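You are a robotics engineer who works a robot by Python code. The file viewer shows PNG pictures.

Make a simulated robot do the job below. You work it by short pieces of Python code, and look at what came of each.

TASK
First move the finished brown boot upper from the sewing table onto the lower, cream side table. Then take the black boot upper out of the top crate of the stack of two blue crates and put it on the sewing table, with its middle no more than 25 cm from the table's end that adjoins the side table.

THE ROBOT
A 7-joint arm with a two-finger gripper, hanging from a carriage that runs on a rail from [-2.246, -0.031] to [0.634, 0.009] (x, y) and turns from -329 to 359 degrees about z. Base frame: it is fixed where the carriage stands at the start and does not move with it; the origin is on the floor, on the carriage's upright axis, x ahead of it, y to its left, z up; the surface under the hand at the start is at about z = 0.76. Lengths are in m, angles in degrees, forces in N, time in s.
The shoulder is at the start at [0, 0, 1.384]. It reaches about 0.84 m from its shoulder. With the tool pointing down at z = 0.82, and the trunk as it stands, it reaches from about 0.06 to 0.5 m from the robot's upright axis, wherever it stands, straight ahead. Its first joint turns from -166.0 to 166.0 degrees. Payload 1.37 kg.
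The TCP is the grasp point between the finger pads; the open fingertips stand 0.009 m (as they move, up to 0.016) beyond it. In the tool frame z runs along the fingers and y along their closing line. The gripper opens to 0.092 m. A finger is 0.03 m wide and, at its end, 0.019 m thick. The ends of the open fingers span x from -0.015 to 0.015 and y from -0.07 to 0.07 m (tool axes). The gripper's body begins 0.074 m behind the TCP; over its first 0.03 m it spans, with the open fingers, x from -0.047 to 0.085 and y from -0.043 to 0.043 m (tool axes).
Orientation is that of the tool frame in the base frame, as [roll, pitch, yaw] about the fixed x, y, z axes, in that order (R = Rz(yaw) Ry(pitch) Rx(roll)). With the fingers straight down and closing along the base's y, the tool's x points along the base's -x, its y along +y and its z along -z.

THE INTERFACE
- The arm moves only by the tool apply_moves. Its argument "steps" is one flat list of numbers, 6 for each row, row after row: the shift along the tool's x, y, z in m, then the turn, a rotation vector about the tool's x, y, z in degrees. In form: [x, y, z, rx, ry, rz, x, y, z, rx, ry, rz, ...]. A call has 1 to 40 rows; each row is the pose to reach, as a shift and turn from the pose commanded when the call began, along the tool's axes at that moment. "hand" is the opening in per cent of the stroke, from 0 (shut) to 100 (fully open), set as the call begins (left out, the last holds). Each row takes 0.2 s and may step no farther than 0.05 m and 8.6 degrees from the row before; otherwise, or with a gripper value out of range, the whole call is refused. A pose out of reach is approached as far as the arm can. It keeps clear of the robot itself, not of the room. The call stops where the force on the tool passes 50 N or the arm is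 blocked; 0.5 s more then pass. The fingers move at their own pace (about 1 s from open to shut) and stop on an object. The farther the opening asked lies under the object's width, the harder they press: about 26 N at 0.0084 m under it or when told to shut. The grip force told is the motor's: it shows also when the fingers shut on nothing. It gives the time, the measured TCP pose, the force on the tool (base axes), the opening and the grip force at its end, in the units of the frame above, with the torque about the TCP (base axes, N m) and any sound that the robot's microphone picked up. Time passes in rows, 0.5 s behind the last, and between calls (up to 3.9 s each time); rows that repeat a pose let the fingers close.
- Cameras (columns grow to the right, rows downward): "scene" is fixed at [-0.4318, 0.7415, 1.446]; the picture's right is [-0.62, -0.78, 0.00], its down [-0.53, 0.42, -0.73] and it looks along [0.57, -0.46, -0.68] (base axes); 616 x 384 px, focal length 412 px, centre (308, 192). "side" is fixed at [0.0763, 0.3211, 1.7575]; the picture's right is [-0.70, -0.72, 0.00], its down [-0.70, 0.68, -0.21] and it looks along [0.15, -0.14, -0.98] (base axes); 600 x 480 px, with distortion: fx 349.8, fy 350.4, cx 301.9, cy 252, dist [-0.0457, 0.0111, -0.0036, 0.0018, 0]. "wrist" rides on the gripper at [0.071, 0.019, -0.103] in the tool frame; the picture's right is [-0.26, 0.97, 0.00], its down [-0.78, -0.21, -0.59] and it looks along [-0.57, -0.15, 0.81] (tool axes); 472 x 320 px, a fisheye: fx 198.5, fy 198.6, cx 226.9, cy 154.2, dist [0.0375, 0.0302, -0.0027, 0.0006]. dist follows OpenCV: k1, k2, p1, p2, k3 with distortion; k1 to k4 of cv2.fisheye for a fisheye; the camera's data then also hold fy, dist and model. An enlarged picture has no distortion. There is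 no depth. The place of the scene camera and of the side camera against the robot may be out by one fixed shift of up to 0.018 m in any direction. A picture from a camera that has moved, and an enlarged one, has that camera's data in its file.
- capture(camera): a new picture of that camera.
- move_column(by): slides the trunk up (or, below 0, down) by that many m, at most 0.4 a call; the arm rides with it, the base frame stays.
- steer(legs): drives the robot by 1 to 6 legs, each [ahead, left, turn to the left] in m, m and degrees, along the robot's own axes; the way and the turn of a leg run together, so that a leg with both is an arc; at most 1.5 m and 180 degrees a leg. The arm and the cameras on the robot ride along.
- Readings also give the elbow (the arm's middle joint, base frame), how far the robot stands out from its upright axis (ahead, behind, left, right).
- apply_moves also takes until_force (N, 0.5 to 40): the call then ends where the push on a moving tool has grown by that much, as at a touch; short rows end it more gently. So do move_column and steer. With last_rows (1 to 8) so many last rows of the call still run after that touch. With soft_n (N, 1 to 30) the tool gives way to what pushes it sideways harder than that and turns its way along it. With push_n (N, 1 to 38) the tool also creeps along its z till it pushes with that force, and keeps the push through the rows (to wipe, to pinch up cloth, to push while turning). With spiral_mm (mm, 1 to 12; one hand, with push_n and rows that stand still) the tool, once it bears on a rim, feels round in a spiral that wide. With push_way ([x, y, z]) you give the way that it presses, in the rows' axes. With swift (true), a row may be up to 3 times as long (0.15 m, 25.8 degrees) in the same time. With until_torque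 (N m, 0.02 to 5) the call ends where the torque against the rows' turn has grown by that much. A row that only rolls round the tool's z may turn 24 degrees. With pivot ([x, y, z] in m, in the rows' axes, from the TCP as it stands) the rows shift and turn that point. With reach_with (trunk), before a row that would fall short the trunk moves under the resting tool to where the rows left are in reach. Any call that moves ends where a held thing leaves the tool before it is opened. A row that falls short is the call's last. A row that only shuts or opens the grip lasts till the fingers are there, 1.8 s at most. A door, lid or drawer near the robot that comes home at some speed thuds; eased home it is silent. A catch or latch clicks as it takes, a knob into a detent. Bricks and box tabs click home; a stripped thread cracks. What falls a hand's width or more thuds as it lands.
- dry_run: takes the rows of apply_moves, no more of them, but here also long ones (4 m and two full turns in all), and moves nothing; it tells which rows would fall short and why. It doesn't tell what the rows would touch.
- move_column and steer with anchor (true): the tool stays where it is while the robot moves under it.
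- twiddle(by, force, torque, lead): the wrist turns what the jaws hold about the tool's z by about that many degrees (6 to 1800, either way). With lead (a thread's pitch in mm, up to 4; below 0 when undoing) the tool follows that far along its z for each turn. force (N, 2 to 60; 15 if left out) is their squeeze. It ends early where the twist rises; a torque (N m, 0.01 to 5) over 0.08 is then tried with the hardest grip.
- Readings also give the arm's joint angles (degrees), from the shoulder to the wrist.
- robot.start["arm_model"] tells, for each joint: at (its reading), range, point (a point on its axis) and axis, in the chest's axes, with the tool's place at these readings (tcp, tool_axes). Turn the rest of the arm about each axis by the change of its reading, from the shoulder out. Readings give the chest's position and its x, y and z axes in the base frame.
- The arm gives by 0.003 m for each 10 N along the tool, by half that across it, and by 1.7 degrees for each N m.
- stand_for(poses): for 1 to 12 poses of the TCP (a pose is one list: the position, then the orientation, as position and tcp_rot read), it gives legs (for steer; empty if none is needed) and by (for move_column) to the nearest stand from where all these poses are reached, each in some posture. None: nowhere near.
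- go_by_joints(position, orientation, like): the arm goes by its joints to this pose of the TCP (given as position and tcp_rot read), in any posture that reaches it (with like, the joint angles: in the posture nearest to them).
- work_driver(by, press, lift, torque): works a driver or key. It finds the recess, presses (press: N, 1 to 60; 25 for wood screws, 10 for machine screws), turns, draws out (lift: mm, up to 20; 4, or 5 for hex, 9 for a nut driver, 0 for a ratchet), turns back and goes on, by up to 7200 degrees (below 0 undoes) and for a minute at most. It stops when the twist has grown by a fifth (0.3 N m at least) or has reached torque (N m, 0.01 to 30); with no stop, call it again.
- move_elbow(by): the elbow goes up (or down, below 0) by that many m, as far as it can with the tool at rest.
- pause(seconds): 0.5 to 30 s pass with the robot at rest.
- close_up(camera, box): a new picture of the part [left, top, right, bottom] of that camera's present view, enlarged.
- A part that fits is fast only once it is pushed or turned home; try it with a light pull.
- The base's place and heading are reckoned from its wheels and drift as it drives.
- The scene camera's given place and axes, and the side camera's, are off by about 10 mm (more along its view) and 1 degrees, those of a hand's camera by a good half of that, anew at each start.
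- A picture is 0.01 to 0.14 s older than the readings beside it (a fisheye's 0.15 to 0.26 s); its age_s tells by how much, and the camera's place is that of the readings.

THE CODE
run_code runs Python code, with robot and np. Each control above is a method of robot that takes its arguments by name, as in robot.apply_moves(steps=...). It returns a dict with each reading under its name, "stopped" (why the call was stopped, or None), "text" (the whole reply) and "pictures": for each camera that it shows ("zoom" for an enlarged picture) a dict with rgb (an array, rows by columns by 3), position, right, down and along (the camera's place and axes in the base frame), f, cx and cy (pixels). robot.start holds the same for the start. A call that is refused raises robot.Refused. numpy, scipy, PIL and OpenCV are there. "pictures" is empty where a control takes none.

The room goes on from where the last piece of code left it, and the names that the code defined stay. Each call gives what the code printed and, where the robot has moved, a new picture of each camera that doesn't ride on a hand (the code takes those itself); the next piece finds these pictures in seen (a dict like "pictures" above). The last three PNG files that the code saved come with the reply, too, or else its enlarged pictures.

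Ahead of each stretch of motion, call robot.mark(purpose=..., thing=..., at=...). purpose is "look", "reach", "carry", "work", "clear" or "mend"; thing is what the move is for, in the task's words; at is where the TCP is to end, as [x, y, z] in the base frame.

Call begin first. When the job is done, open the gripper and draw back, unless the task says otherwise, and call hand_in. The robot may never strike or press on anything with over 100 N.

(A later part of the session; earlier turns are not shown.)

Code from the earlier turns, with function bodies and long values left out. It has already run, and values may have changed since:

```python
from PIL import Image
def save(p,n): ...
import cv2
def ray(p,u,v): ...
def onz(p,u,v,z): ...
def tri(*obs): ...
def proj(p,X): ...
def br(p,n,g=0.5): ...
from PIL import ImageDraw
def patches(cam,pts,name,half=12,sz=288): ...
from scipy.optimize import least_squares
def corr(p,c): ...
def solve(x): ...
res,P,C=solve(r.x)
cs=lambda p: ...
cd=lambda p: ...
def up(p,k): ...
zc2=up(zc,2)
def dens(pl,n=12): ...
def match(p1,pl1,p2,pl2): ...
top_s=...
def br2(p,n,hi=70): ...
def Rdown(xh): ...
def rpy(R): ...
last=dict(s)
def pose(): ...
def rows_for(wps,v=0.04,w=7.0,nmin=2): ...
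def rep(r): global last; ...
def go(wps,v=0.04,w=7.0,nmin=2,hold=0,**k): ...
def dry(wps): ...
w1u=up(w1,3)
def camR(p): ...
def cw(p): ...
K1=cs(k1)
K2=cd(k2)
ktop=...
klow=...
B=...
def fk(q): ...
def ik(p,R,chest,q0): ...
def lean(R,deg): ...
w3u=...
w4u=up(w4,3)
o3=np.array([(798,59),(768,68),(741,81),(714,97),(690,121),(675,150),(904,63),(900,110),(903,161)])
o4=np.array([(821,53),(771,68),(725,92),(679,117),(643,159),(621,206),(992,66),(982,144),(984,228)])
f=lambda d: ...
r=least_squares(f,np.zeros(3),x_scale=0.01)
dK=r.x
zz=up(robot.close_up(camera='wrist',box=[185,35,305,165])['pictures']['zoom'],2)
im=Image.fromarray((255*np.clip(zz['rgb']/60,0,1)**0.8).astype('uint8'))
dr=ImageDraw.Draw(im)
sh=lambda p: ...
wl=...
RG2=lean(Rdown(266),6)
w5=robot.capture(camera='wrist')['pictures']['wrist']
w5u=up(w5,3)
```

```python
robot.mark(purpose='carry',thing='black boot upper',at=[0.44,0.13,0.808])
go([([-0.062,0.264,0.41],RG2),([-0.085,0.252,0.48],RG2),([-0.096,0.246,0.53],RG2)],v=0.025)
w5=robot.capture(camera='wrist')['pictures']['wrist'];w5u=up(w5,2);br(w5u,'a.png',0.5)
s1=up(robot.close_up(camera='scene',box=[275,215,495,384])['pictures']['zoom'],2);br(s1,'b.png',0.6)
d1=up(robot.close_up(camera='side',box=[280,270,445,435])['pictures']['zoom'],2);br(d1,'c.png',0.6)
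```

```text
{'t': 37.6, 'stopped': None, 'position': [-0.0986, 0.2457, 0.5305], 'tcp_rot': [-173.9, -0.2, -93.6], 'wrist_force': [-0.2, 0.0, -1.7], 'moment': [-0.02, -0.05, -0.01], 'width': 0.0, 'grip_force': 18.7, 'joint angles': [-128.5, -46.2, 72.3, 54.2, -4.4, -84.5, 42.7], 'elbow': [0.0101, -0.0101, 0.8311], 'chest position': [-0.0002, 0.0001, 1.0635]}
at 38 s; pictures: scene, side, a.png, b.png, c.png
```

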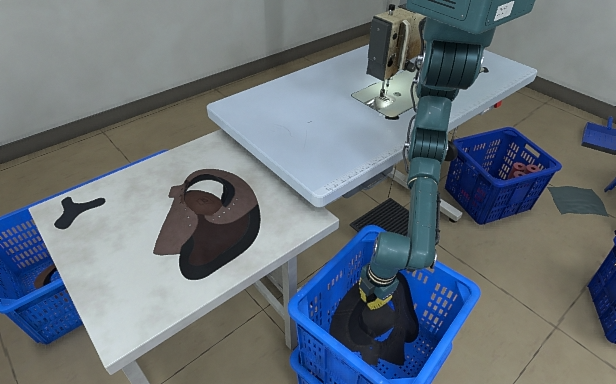

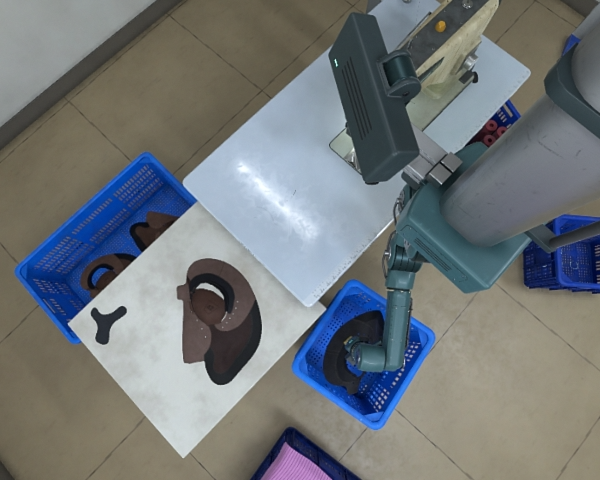

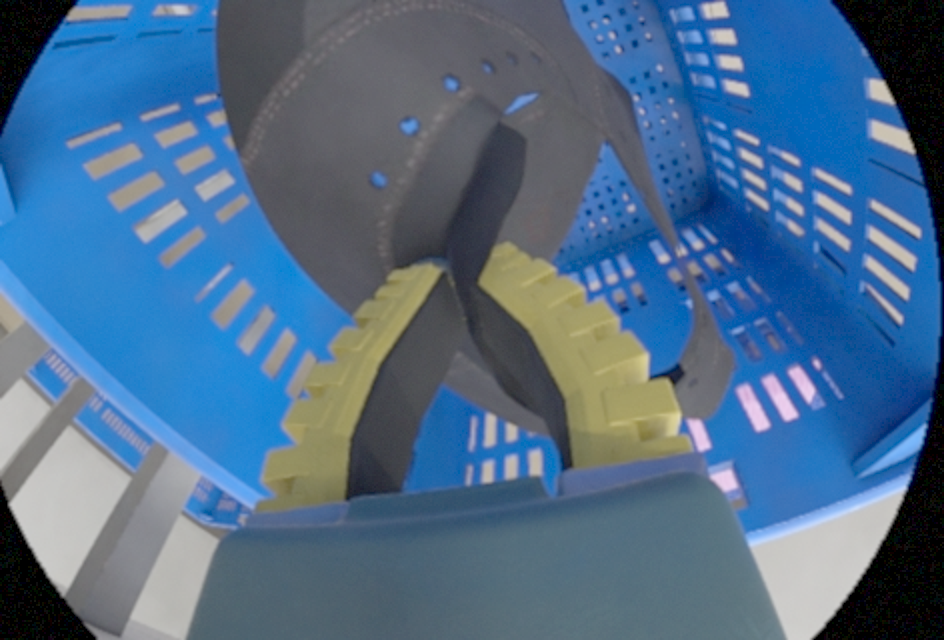

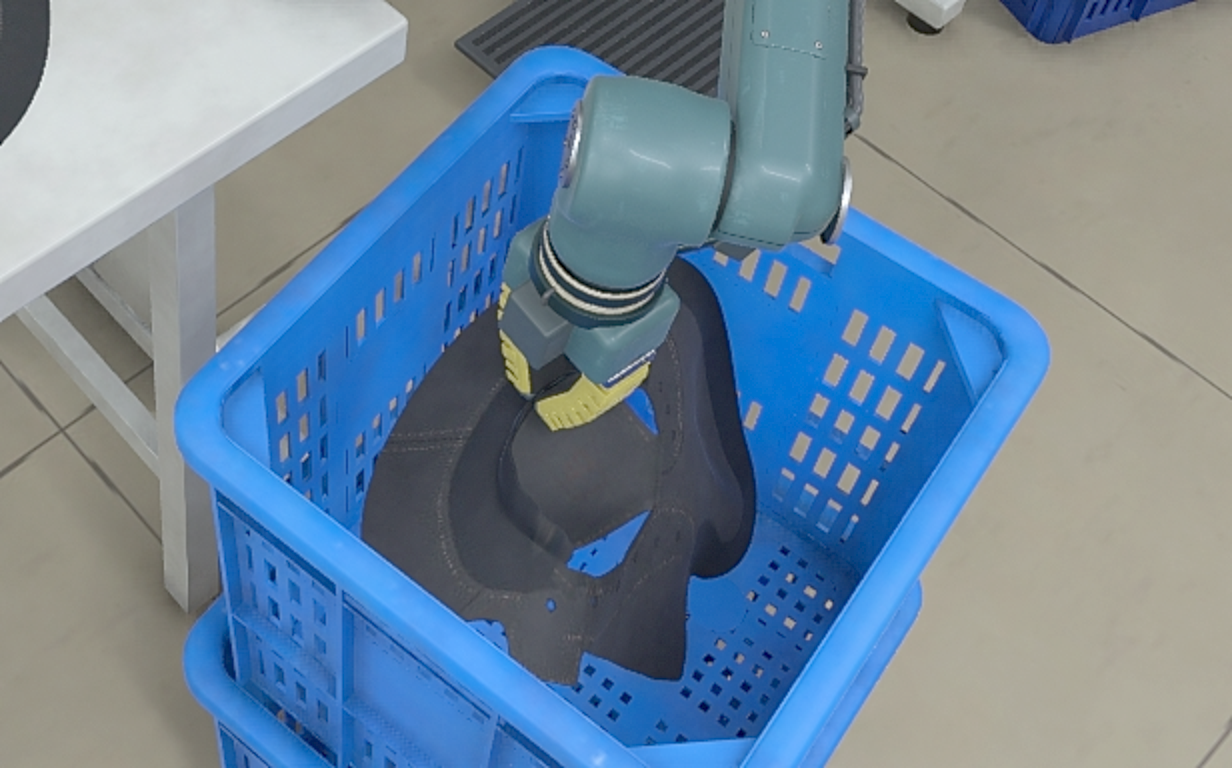

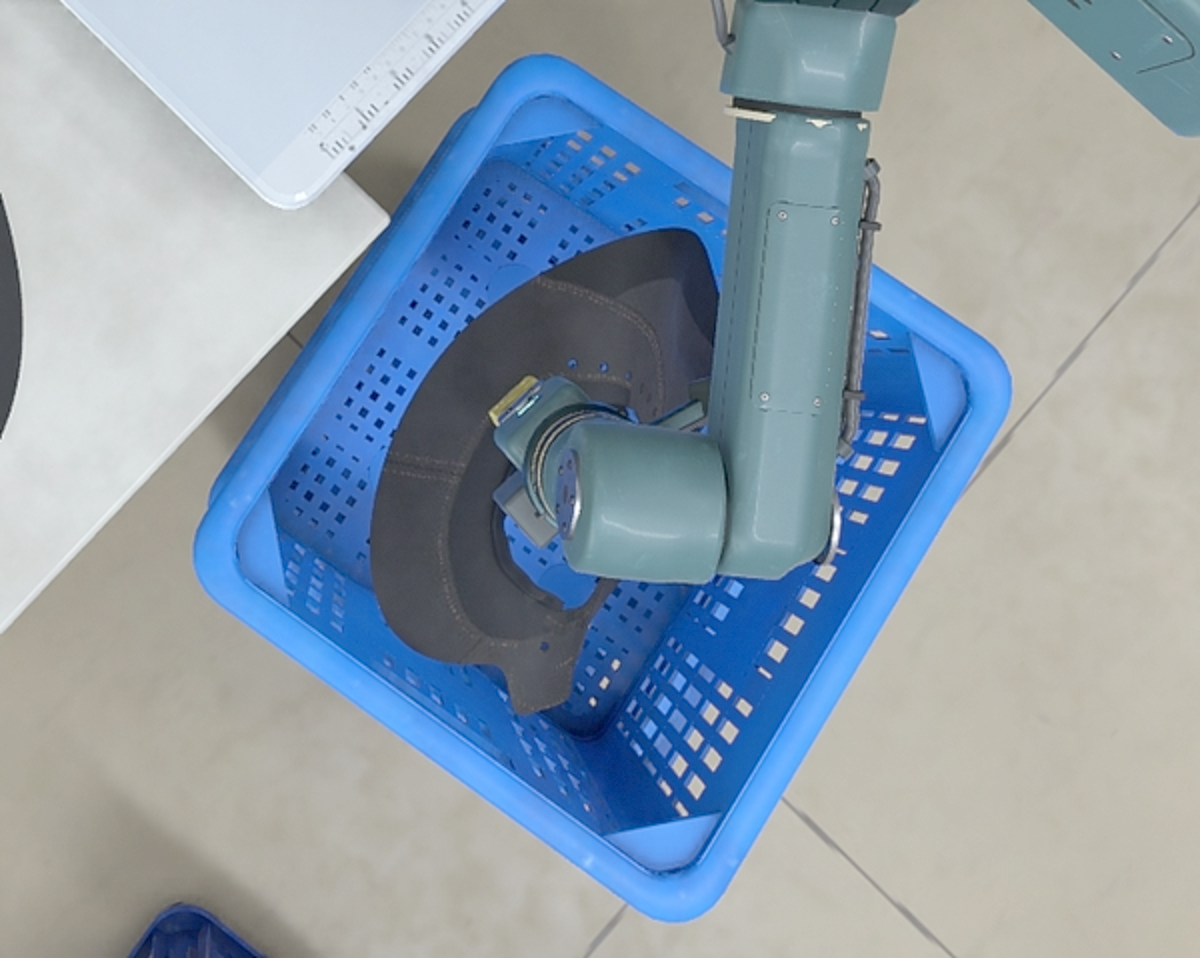

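```python
robot.mark(purpose='carry',thing='black boot upper',at=[0.44,0.13,0.808])
rep(robot.move_column(by=0.30))
s1=up(robot.close_up(camera='scene',box=[280,150,500,384])['pictures']['zoom'],2);br(s1,'b.png',0.55)
d1=up(robot.close_up(camera='side',box=[280,270,445,435])['pictures']['zoom'],2);br(d1,'c.png',0.55)
```

```text
{'t': 42.4, 'stopped': None, 'position': [-0.0973, 0.2459, 0.8295], 'tcp_rot': [-173.9, -0.3, -93.6], 'wrist_force': [0.2, -0.3, -0.3], 'moment': [0.07, -0.01, 0.03], 'width': 0.0, 'grip_force': 18.1, 'joint angles': [-128.5, -47.7, 75.3, 52.2, -4.4, -84.0, 42.7], 'elbow': [0.0091, -0.008, 1.1331], 'chest position': [0.0002, -0.0009, 1.3591]}
at 43 s; pictures: scene, side, b.png, c.png
```

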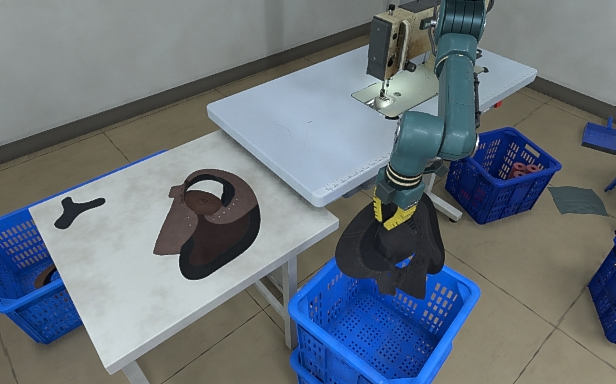

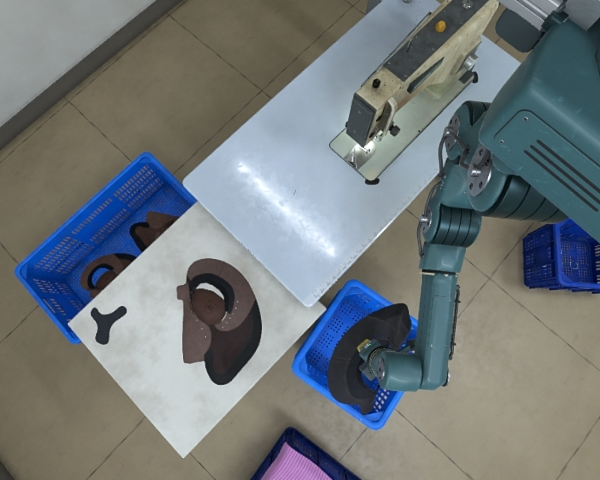

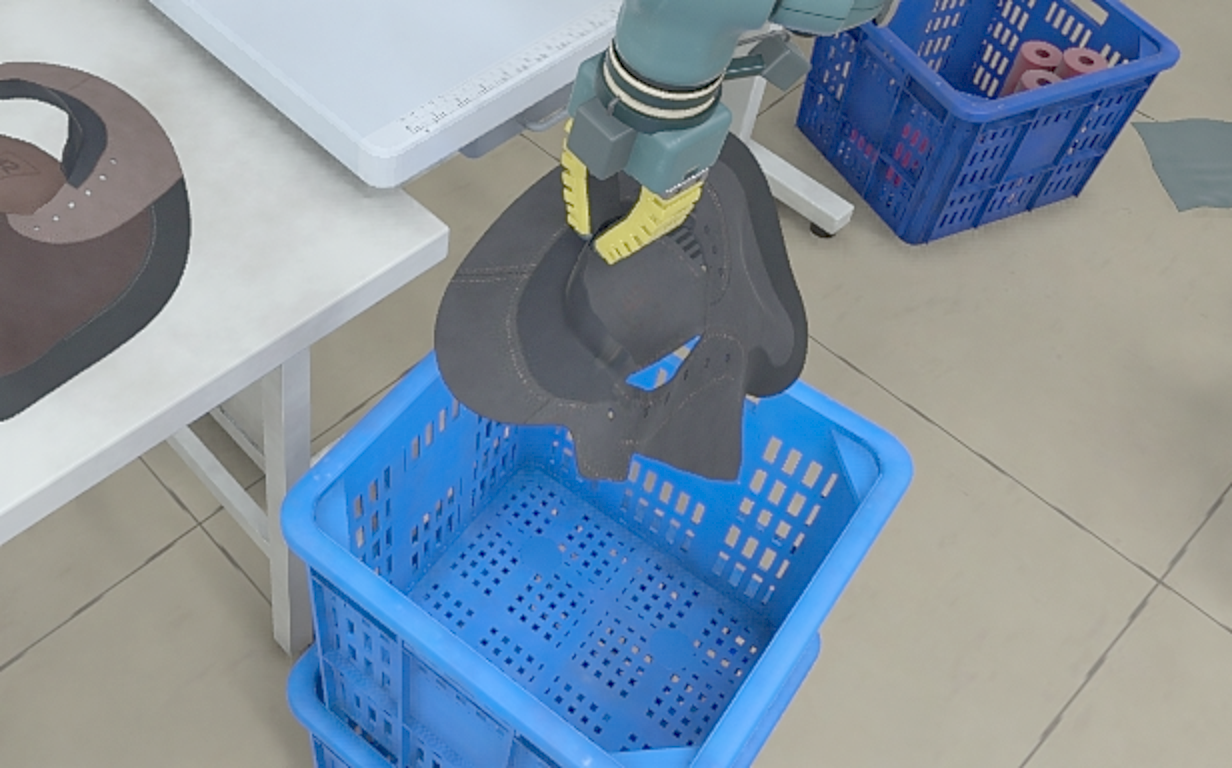

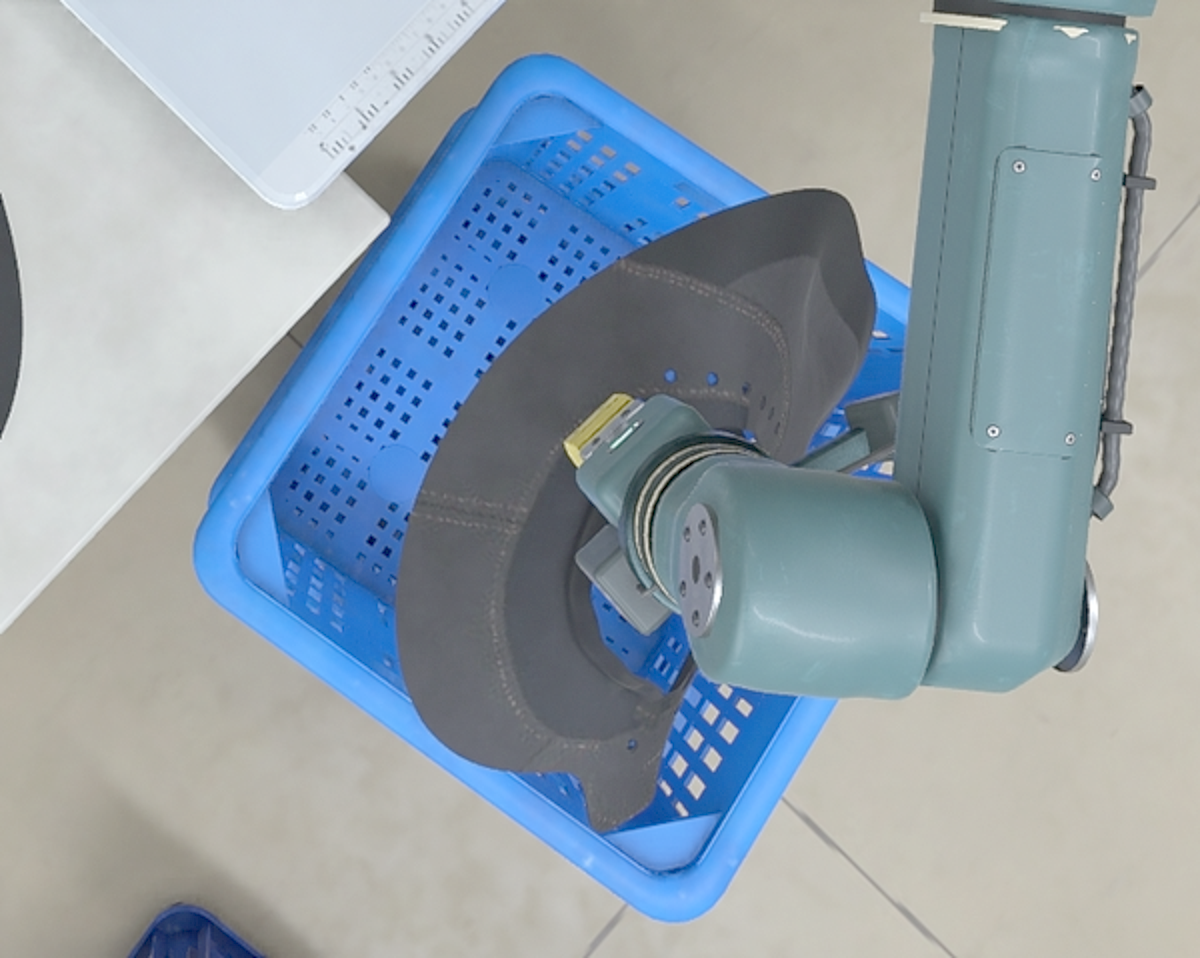

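```python
p0,_=pose()
for nm,uv in(('flap',(735,478)),('toe',(770,397))):
    for z in (0.60,0.62,0.64,0.66,0.68):
        X=onz(cs(s1),*uv,z);print(nm,(X-p0).round(3),round(np.linalg.norm(X-p0),3),proj(cd(d1),X).round())
RP=Rdown(252)
wpA=[([-0.09,0.265,0.93],lean(Rdown(266),4)),([-0.02,0.29,1.01],lean(Rdown(264),1)),([0.15,0.245,1.025],Rdown(258)),([0.27,0.135,1.0],RP)]
print(robot.dry_run(steps=rows_for(wpA,v=0.033))['text'])
dry(wpA+[([0.44,0.125,0.81],RP)])
```

```text
flap [-0.092 -0.078 -0.23 ] 0.259 [[777. 476.]]
flap [-0.098 -0.065 -0.21 ] 0.24 [[777. 504.]]
flap [-0.104 -0.051 -0.19 ] 0.222 [[778. 535.]]
flap [-0.11  -0.038 -0.169] 0.206 [[778. 566.]]
flap [-0.116 -0.024 -0.149] 0.191 [[778. 599.]]
toe [-0.062 -0.156 -0.229] 0.284 [[831. 336.]]
toe [-0.069 -0.14  -0.21 ] 0.261 [[831. 365.]]
toe [-0.075 -0.125 -0.19 ] 0.239 [[831. 395.]]
toe [-0.082 -0.109 -0.169] 0.218 [[831. 427.]]
toe [-0.089 -0.094 -0.149] 0.198 [[831. 460.]]
every row is in reach
every row is in reach
at 45 s; pictures: scene, side
```

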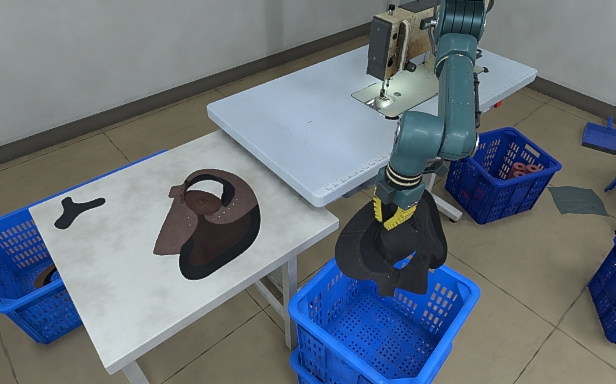

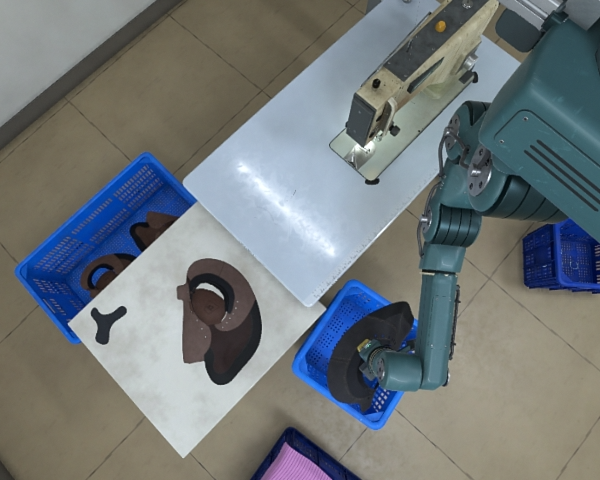

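```python
wpA=[([-0.09,0.265,0.93],lean(Rdown(266),4)),([-0.02,0.29,1.01],lean(Rdown(264),1)),([0.16,0.24,1.025],Rdown(258)),([0.32,0.135,0.995],RP)]
robot.mark(purpose='carry',thing='black boot upper',at=[0.445,0.122,0.806])
go(wpA,v=0.033)
s1=up(robot.close_up(camera='scene',box=[210,10,410,190])['pictures']['zoom'],2);br(s1,'b.png',0.55)
d1=up(robot.close_up(camera='side',box=[210,140,380,290])['pictures']['zoom'],2);br(d1,'c.png',0.55)
w6=robot.capture(camera='wrist')['pictures']['wrist'];w6u=up(w6,2);br(w6u,'a.png',0.5)
```

```text
{'t': 49.4, 'stopped': None, 'position': [0.3211, 0.1333, 0.9951], 'tcp_rot': [179.9, 0.3, -108.1], 'wrist_force': [-0.4, 0.1, -1.5], 'moment': [0.05, -0.08, 0.0], 'width': 0.0, 'grip_force': 18.5, 'joint angles': [-32.5, -35.5, 87.3, 55.4, 0.3, -107.2, -39.3], 'elbow': [0.0455, 0.0285, 1.1646], 'chest position': [0.0, -0.0008, 1.3592]}
at 50 s; pictures: scene, side, b.png, c.png, a.png
```

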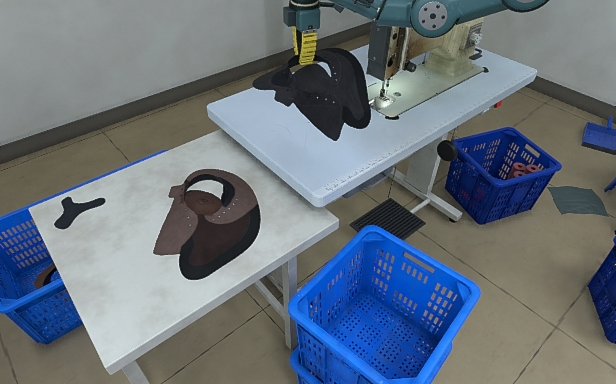

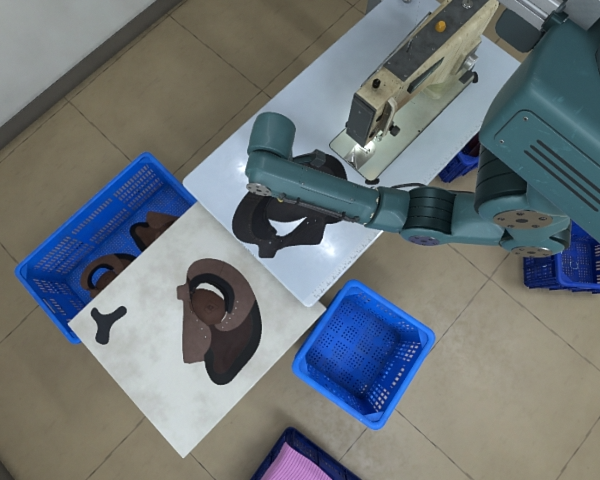

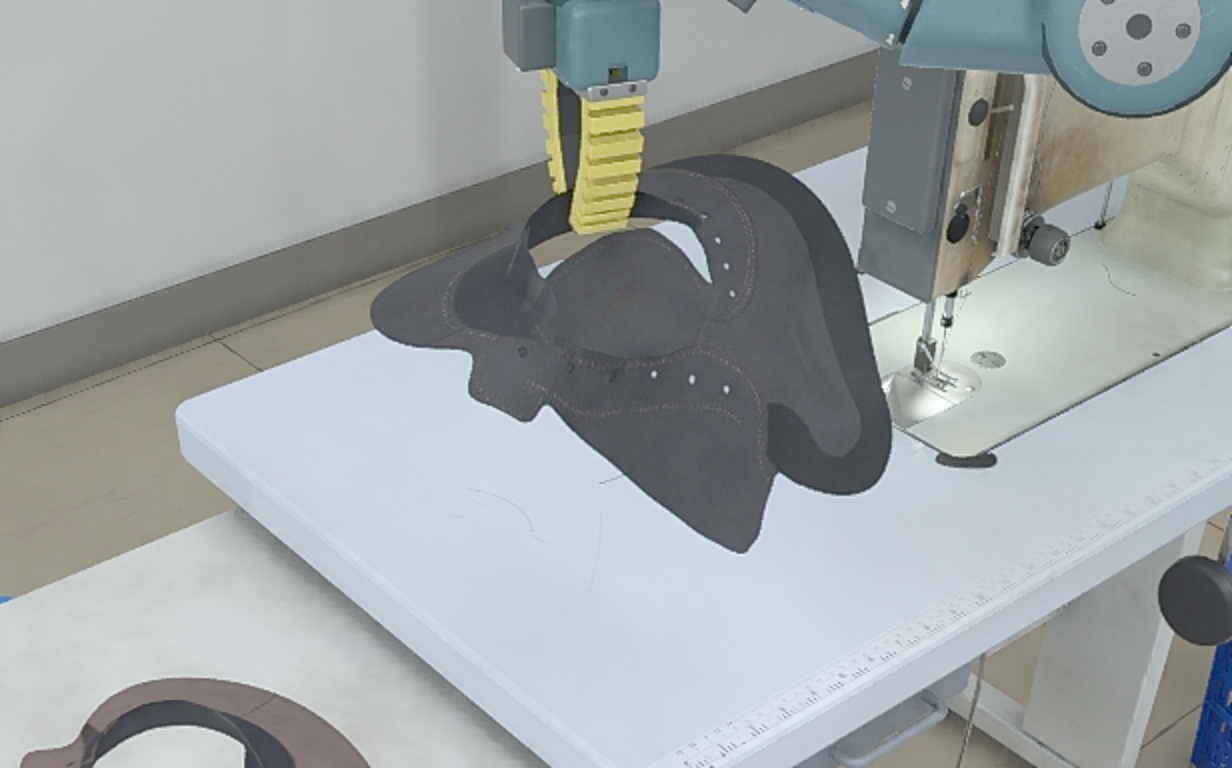

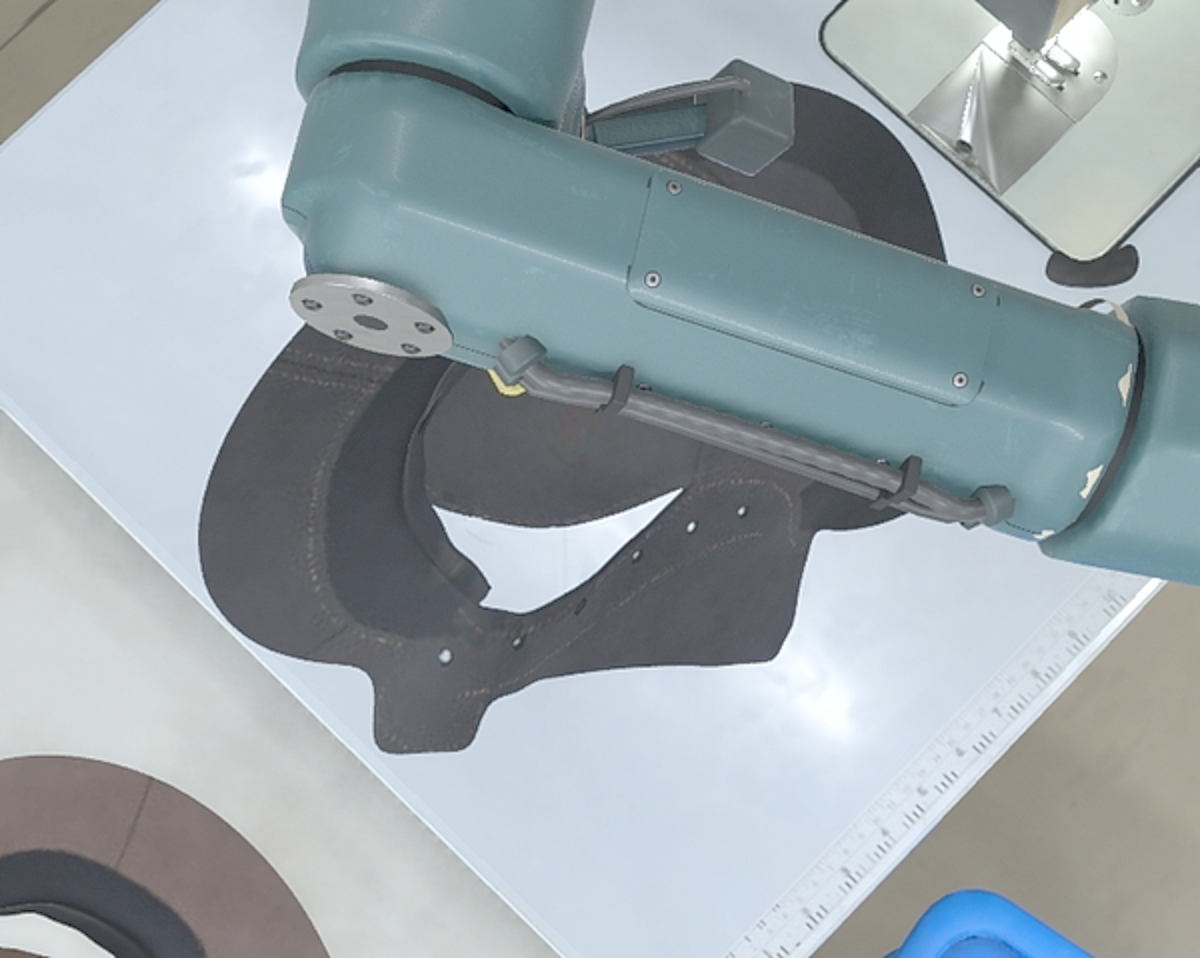

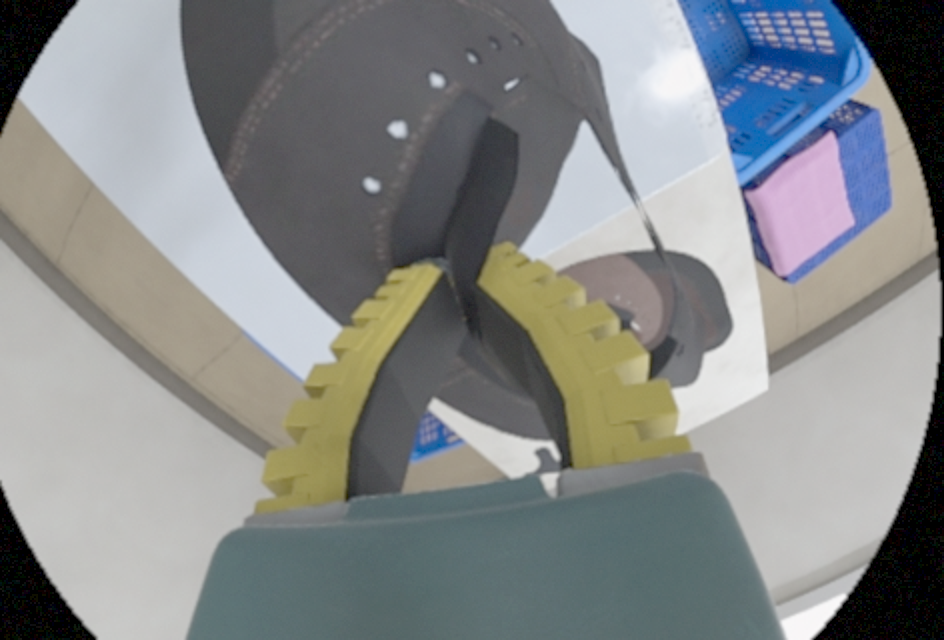

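```python
print(tri((cs(s1),745,551),(cd(d1),775,659)))
wp=[([0.335,0.13,0.95],RP),([0.376,0.127,0.915],RP),([0.408,0.125,0.88],lean(RP,1)),([0.43,0.123,0.84],lean(RP,3)),([0.438,0.122,0.807],lean(RP,4))]
robot.mark(purpose='carry',thing='black boot upper',at=[0.438,0.122,0.807])
go(wp,v=0.022,hold=2)
s1=up(robot.close_up(camera='scene',box=[205,60,405,200])['pictures']['zoom'],2);br(s1,'b.png',0.55)
d1=up(robot.close_up(camera='side',box=[200,140,380,290])['pictures']['zoom'],2);br(d1,'c.png',0.55)
w6=robot.capture(camera='wrist')['pictures']['wrist'];w6u=up(w6,2);br(w6u,'a.png',0.5)
```

```text
(array([0.1929, 0.121 , 0.815 ]), [0.0012, 0.0012])
{'t': 53.4, 'stopped': None, 'position': [0.4364, 0.1225, 0.8056], 'tcp_rot': [-176.2, -0.1, -108.0], 'wrist_force': [0.0, -0.2, -0.7], 'moment': [-0.03, -0.04, -0.02], 'width': 0.0, 'grip_force': 18.8, 'joint angles': [-24.5, 7.6, 44.0, 23.2, -2.7, -72.1, -46.7], 'elbow': [0.1495, 0.0684, 1.1347], 'chest position': [0.0001, -0.0008, 1.3592]}
mean force: [0.47, 0.08, -1.07]
at 53 s; pictures: scene, side, b.png, c.png, a.png
```

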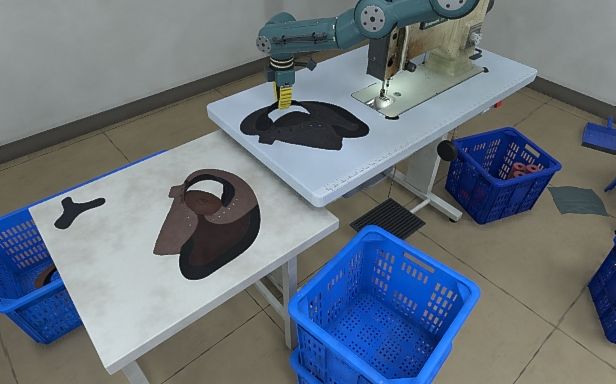

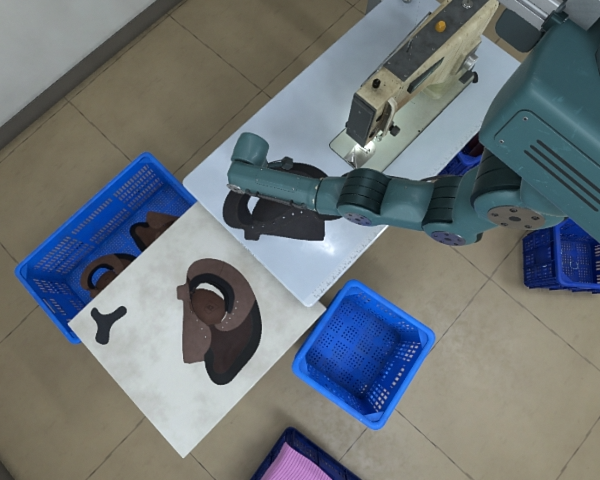

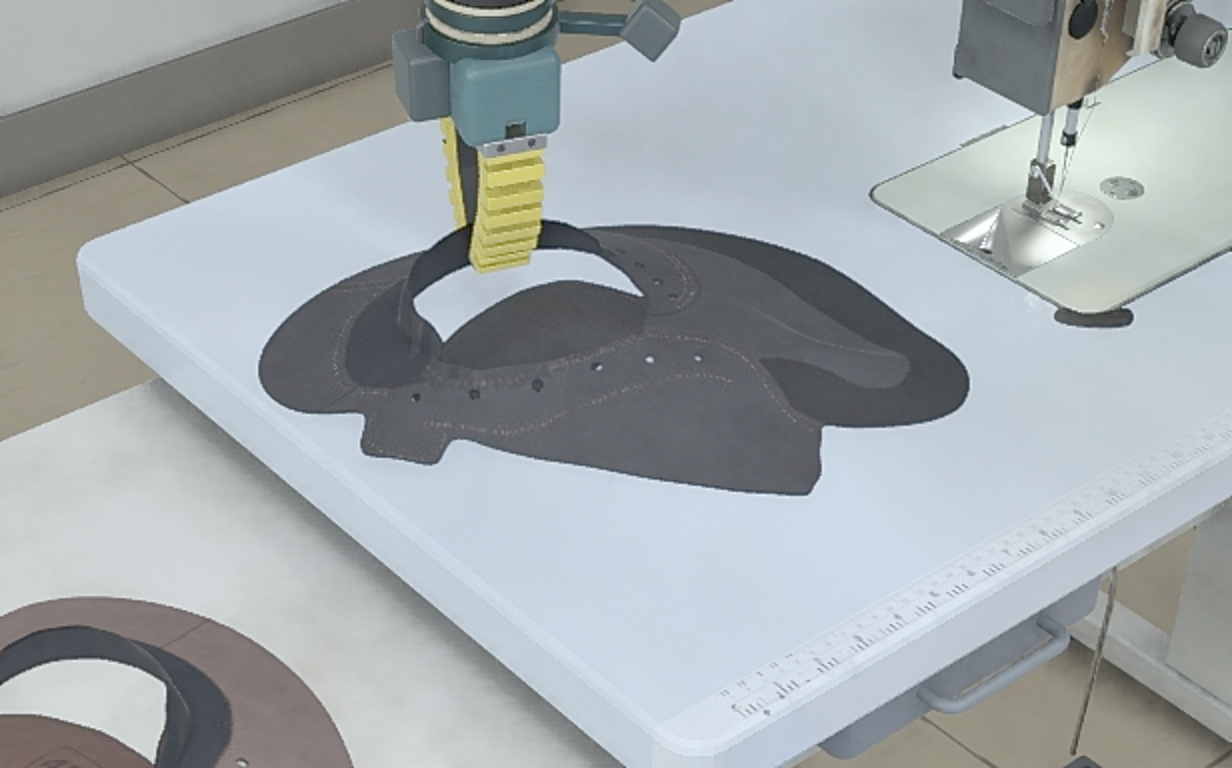

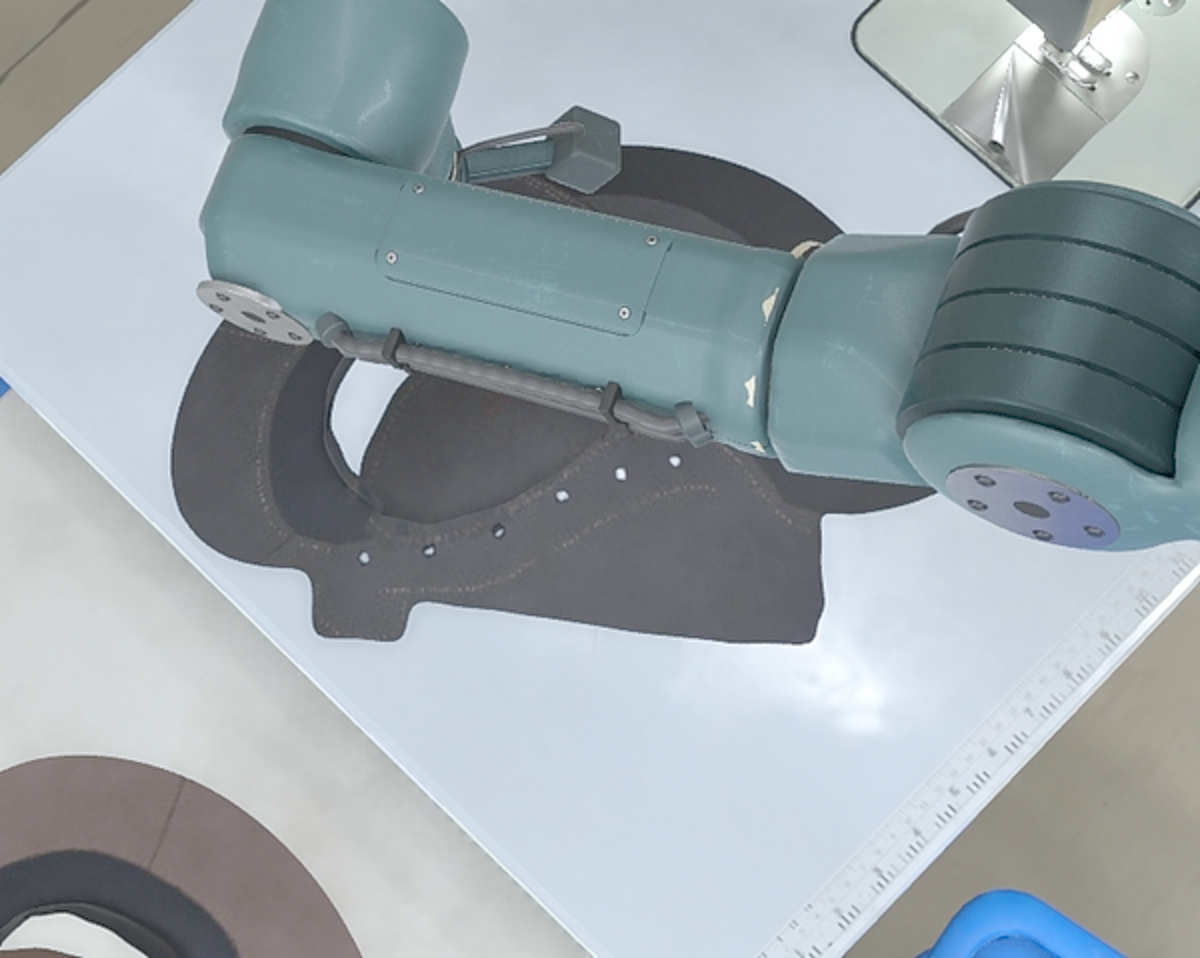

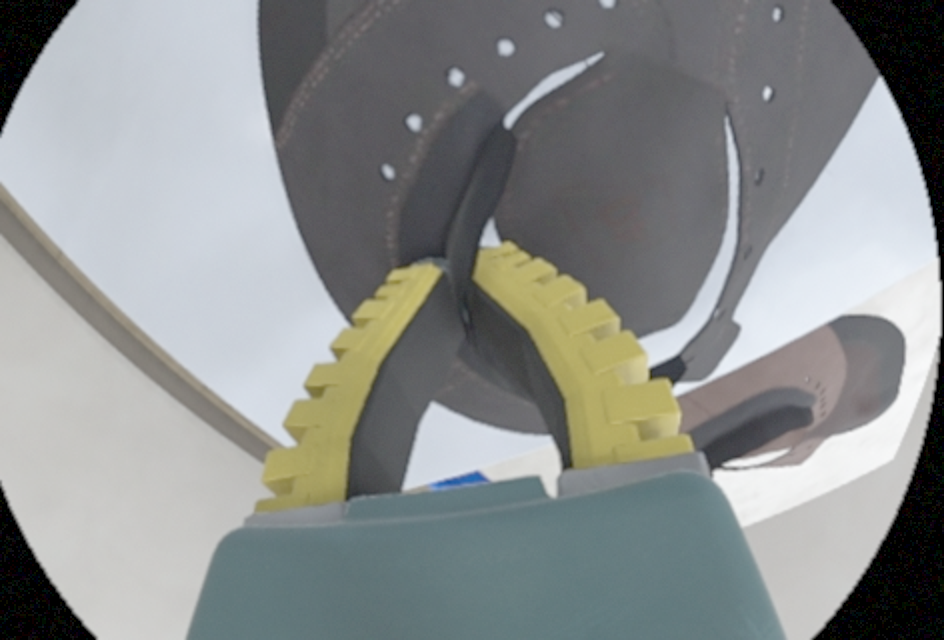

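```python
robot.mark(purpose='clear',thing='black boot upper',at=[0.40,0.14,0.99])
rep(robot.apply_moves(steps=[0]*18+rows_for([([0.433,0.124,0.86],None)],v=0.03),hand=50))
go([([0.40,0.14,0.99],RP)],hand=100)
s1=up(robot.close_up(camera='scene',box=[195,70,405,215])['pictures']['zoom'],2);br(s1,'b.png',0.55)
d1=up(robot.close_up(camera='side',box=[60,140,440,460])['pictures']['zoom'],2);br(d1,'c.png',0.7)
from scipy import ndimage
S=cs(s1);lab,n=ndimage.label(s1['rgb'].max(2)<70)
u,v=proj(S,[0.29,0.14,0.775])[0];m=lab==lab[int(v),int(u)]
ct=max(cv2.findContours(m.astype('uint8'),cv2.RETR_EXTERNAL,cv2.CHAIN_APPROX_SIMPLE)[0],key=len)[:,0]
O=np.array([onz(S,*c,0.764)[:2] for c in ct],np.float32);M=cv2.moments(O);c=np.array([M['m10'],M['m01']])/M['m00']
e0,e1=P['s1'][:2]+[0,0.007],P['s2'][:2]+[0,0.007];t=(e1-e0)/np.linalg.norm(e1-e0);nn=np.array([t[1],-t[0]])
print('centroid',c,'dist',(c-e0)@nn,'range from end',((O-e0)@nn).min(),((O-e0)@nn).max(),O.min(0),O.max(0))
```

```text
{'t': 55.6, 'stopped': None, 'position': [0.433, 0.1225, 0.8609], 'tcp_rot': [-176.1, 0.0, -108.0], 'wrist_force': [-0.3, 0.4, 0.2], 'moment': [0.0, 0.01, -0.01], 'width': 0.0465, 'grip_force': 2.3, 'joint angles': [-24.9, -0.5, 55.4, 29.7, -2.6, -81.8, -46.8], 'elbow': [0.1296, 0.0611, 1.1446], 'chest position': [0.0001, -0.0008, 1.3592]}
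{'t': 57.3, 'stopped': None, 'position': [0.4016, 0.1404, 0.9895], 'tcp_rot': [-179.9, 0.0, -107.9], 'wrist_force': [0.7, -0.2, -0.2], 'moment': [-0.01, 0.0, 0.02], 'width': 0.0922, 'grip_force': 0.1, 'joint angles': [-27.6, -9.8, 74.4, 40.4, -0.2, -105.0, -44.5], 'elbow': [0.1142, 0.0603, 1.1741], 'chest position': [0.0002, -0.0008, 1.3592]}
centroid [0.3687847  0.10031897] dist 0.17747379731865168 range from end 0.009132972443328363 0.3272420666399243 [ 0.20606221 -0.05022151] [0.5136097 0.2705599]
at 57 s; pictures: scene, side, b.png, c.png
```

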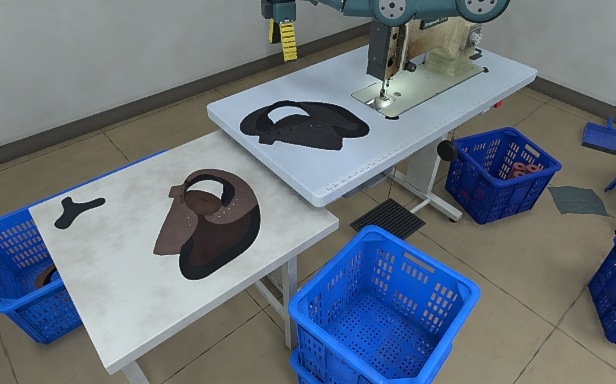

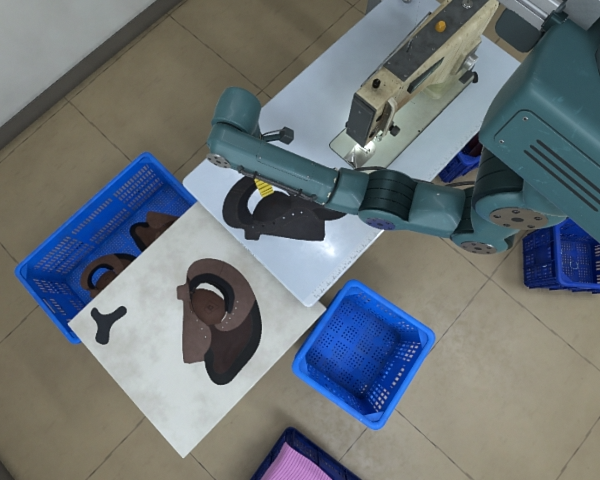

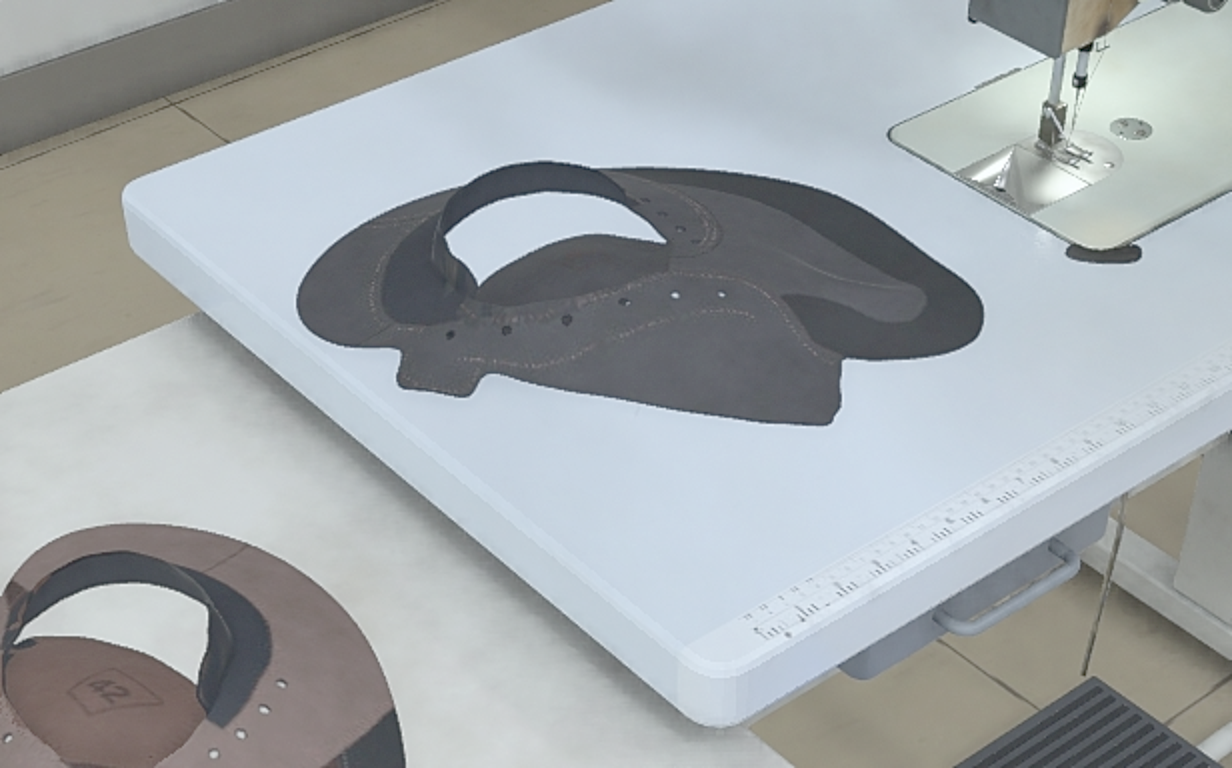

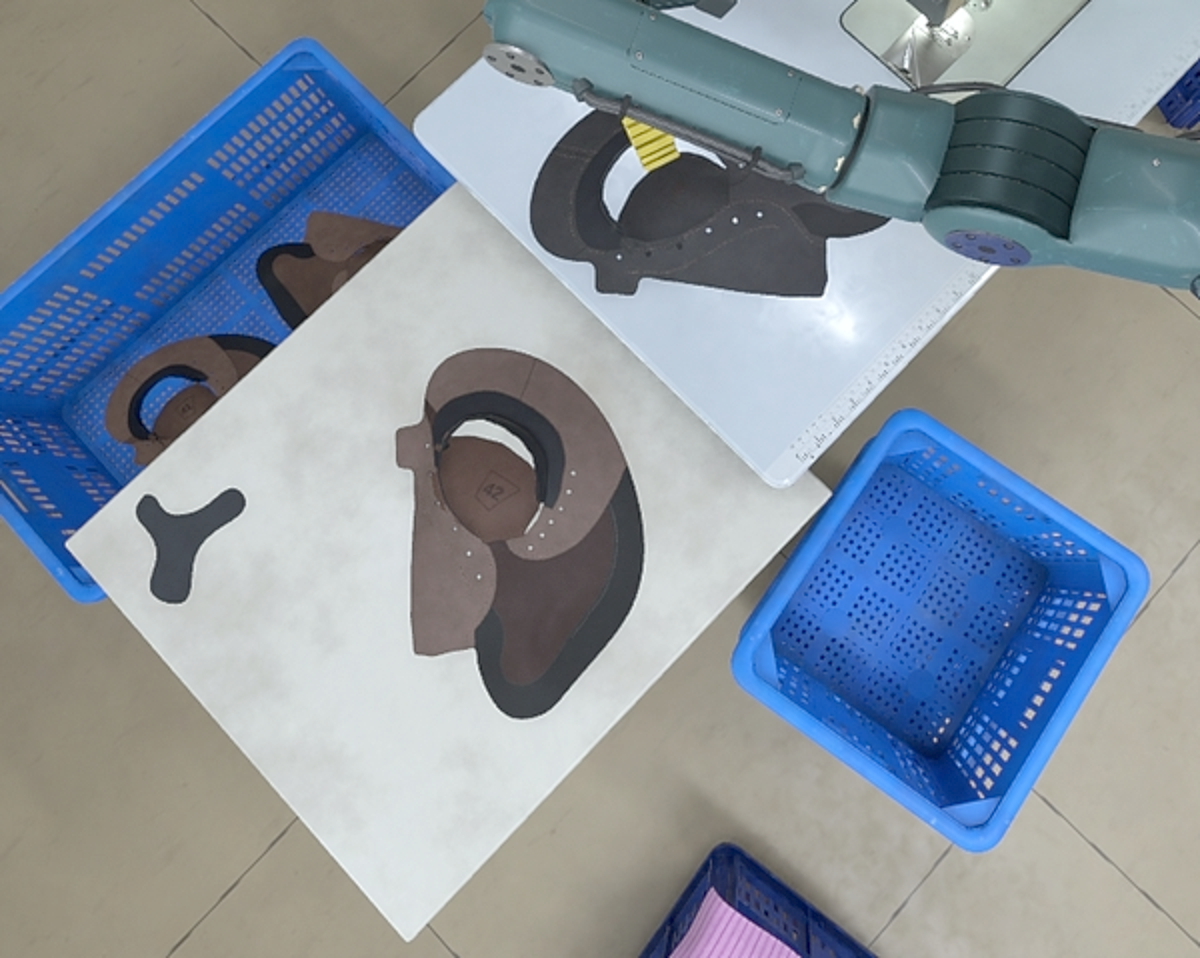

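Request:
hand_in()

```text
Handed in.
```

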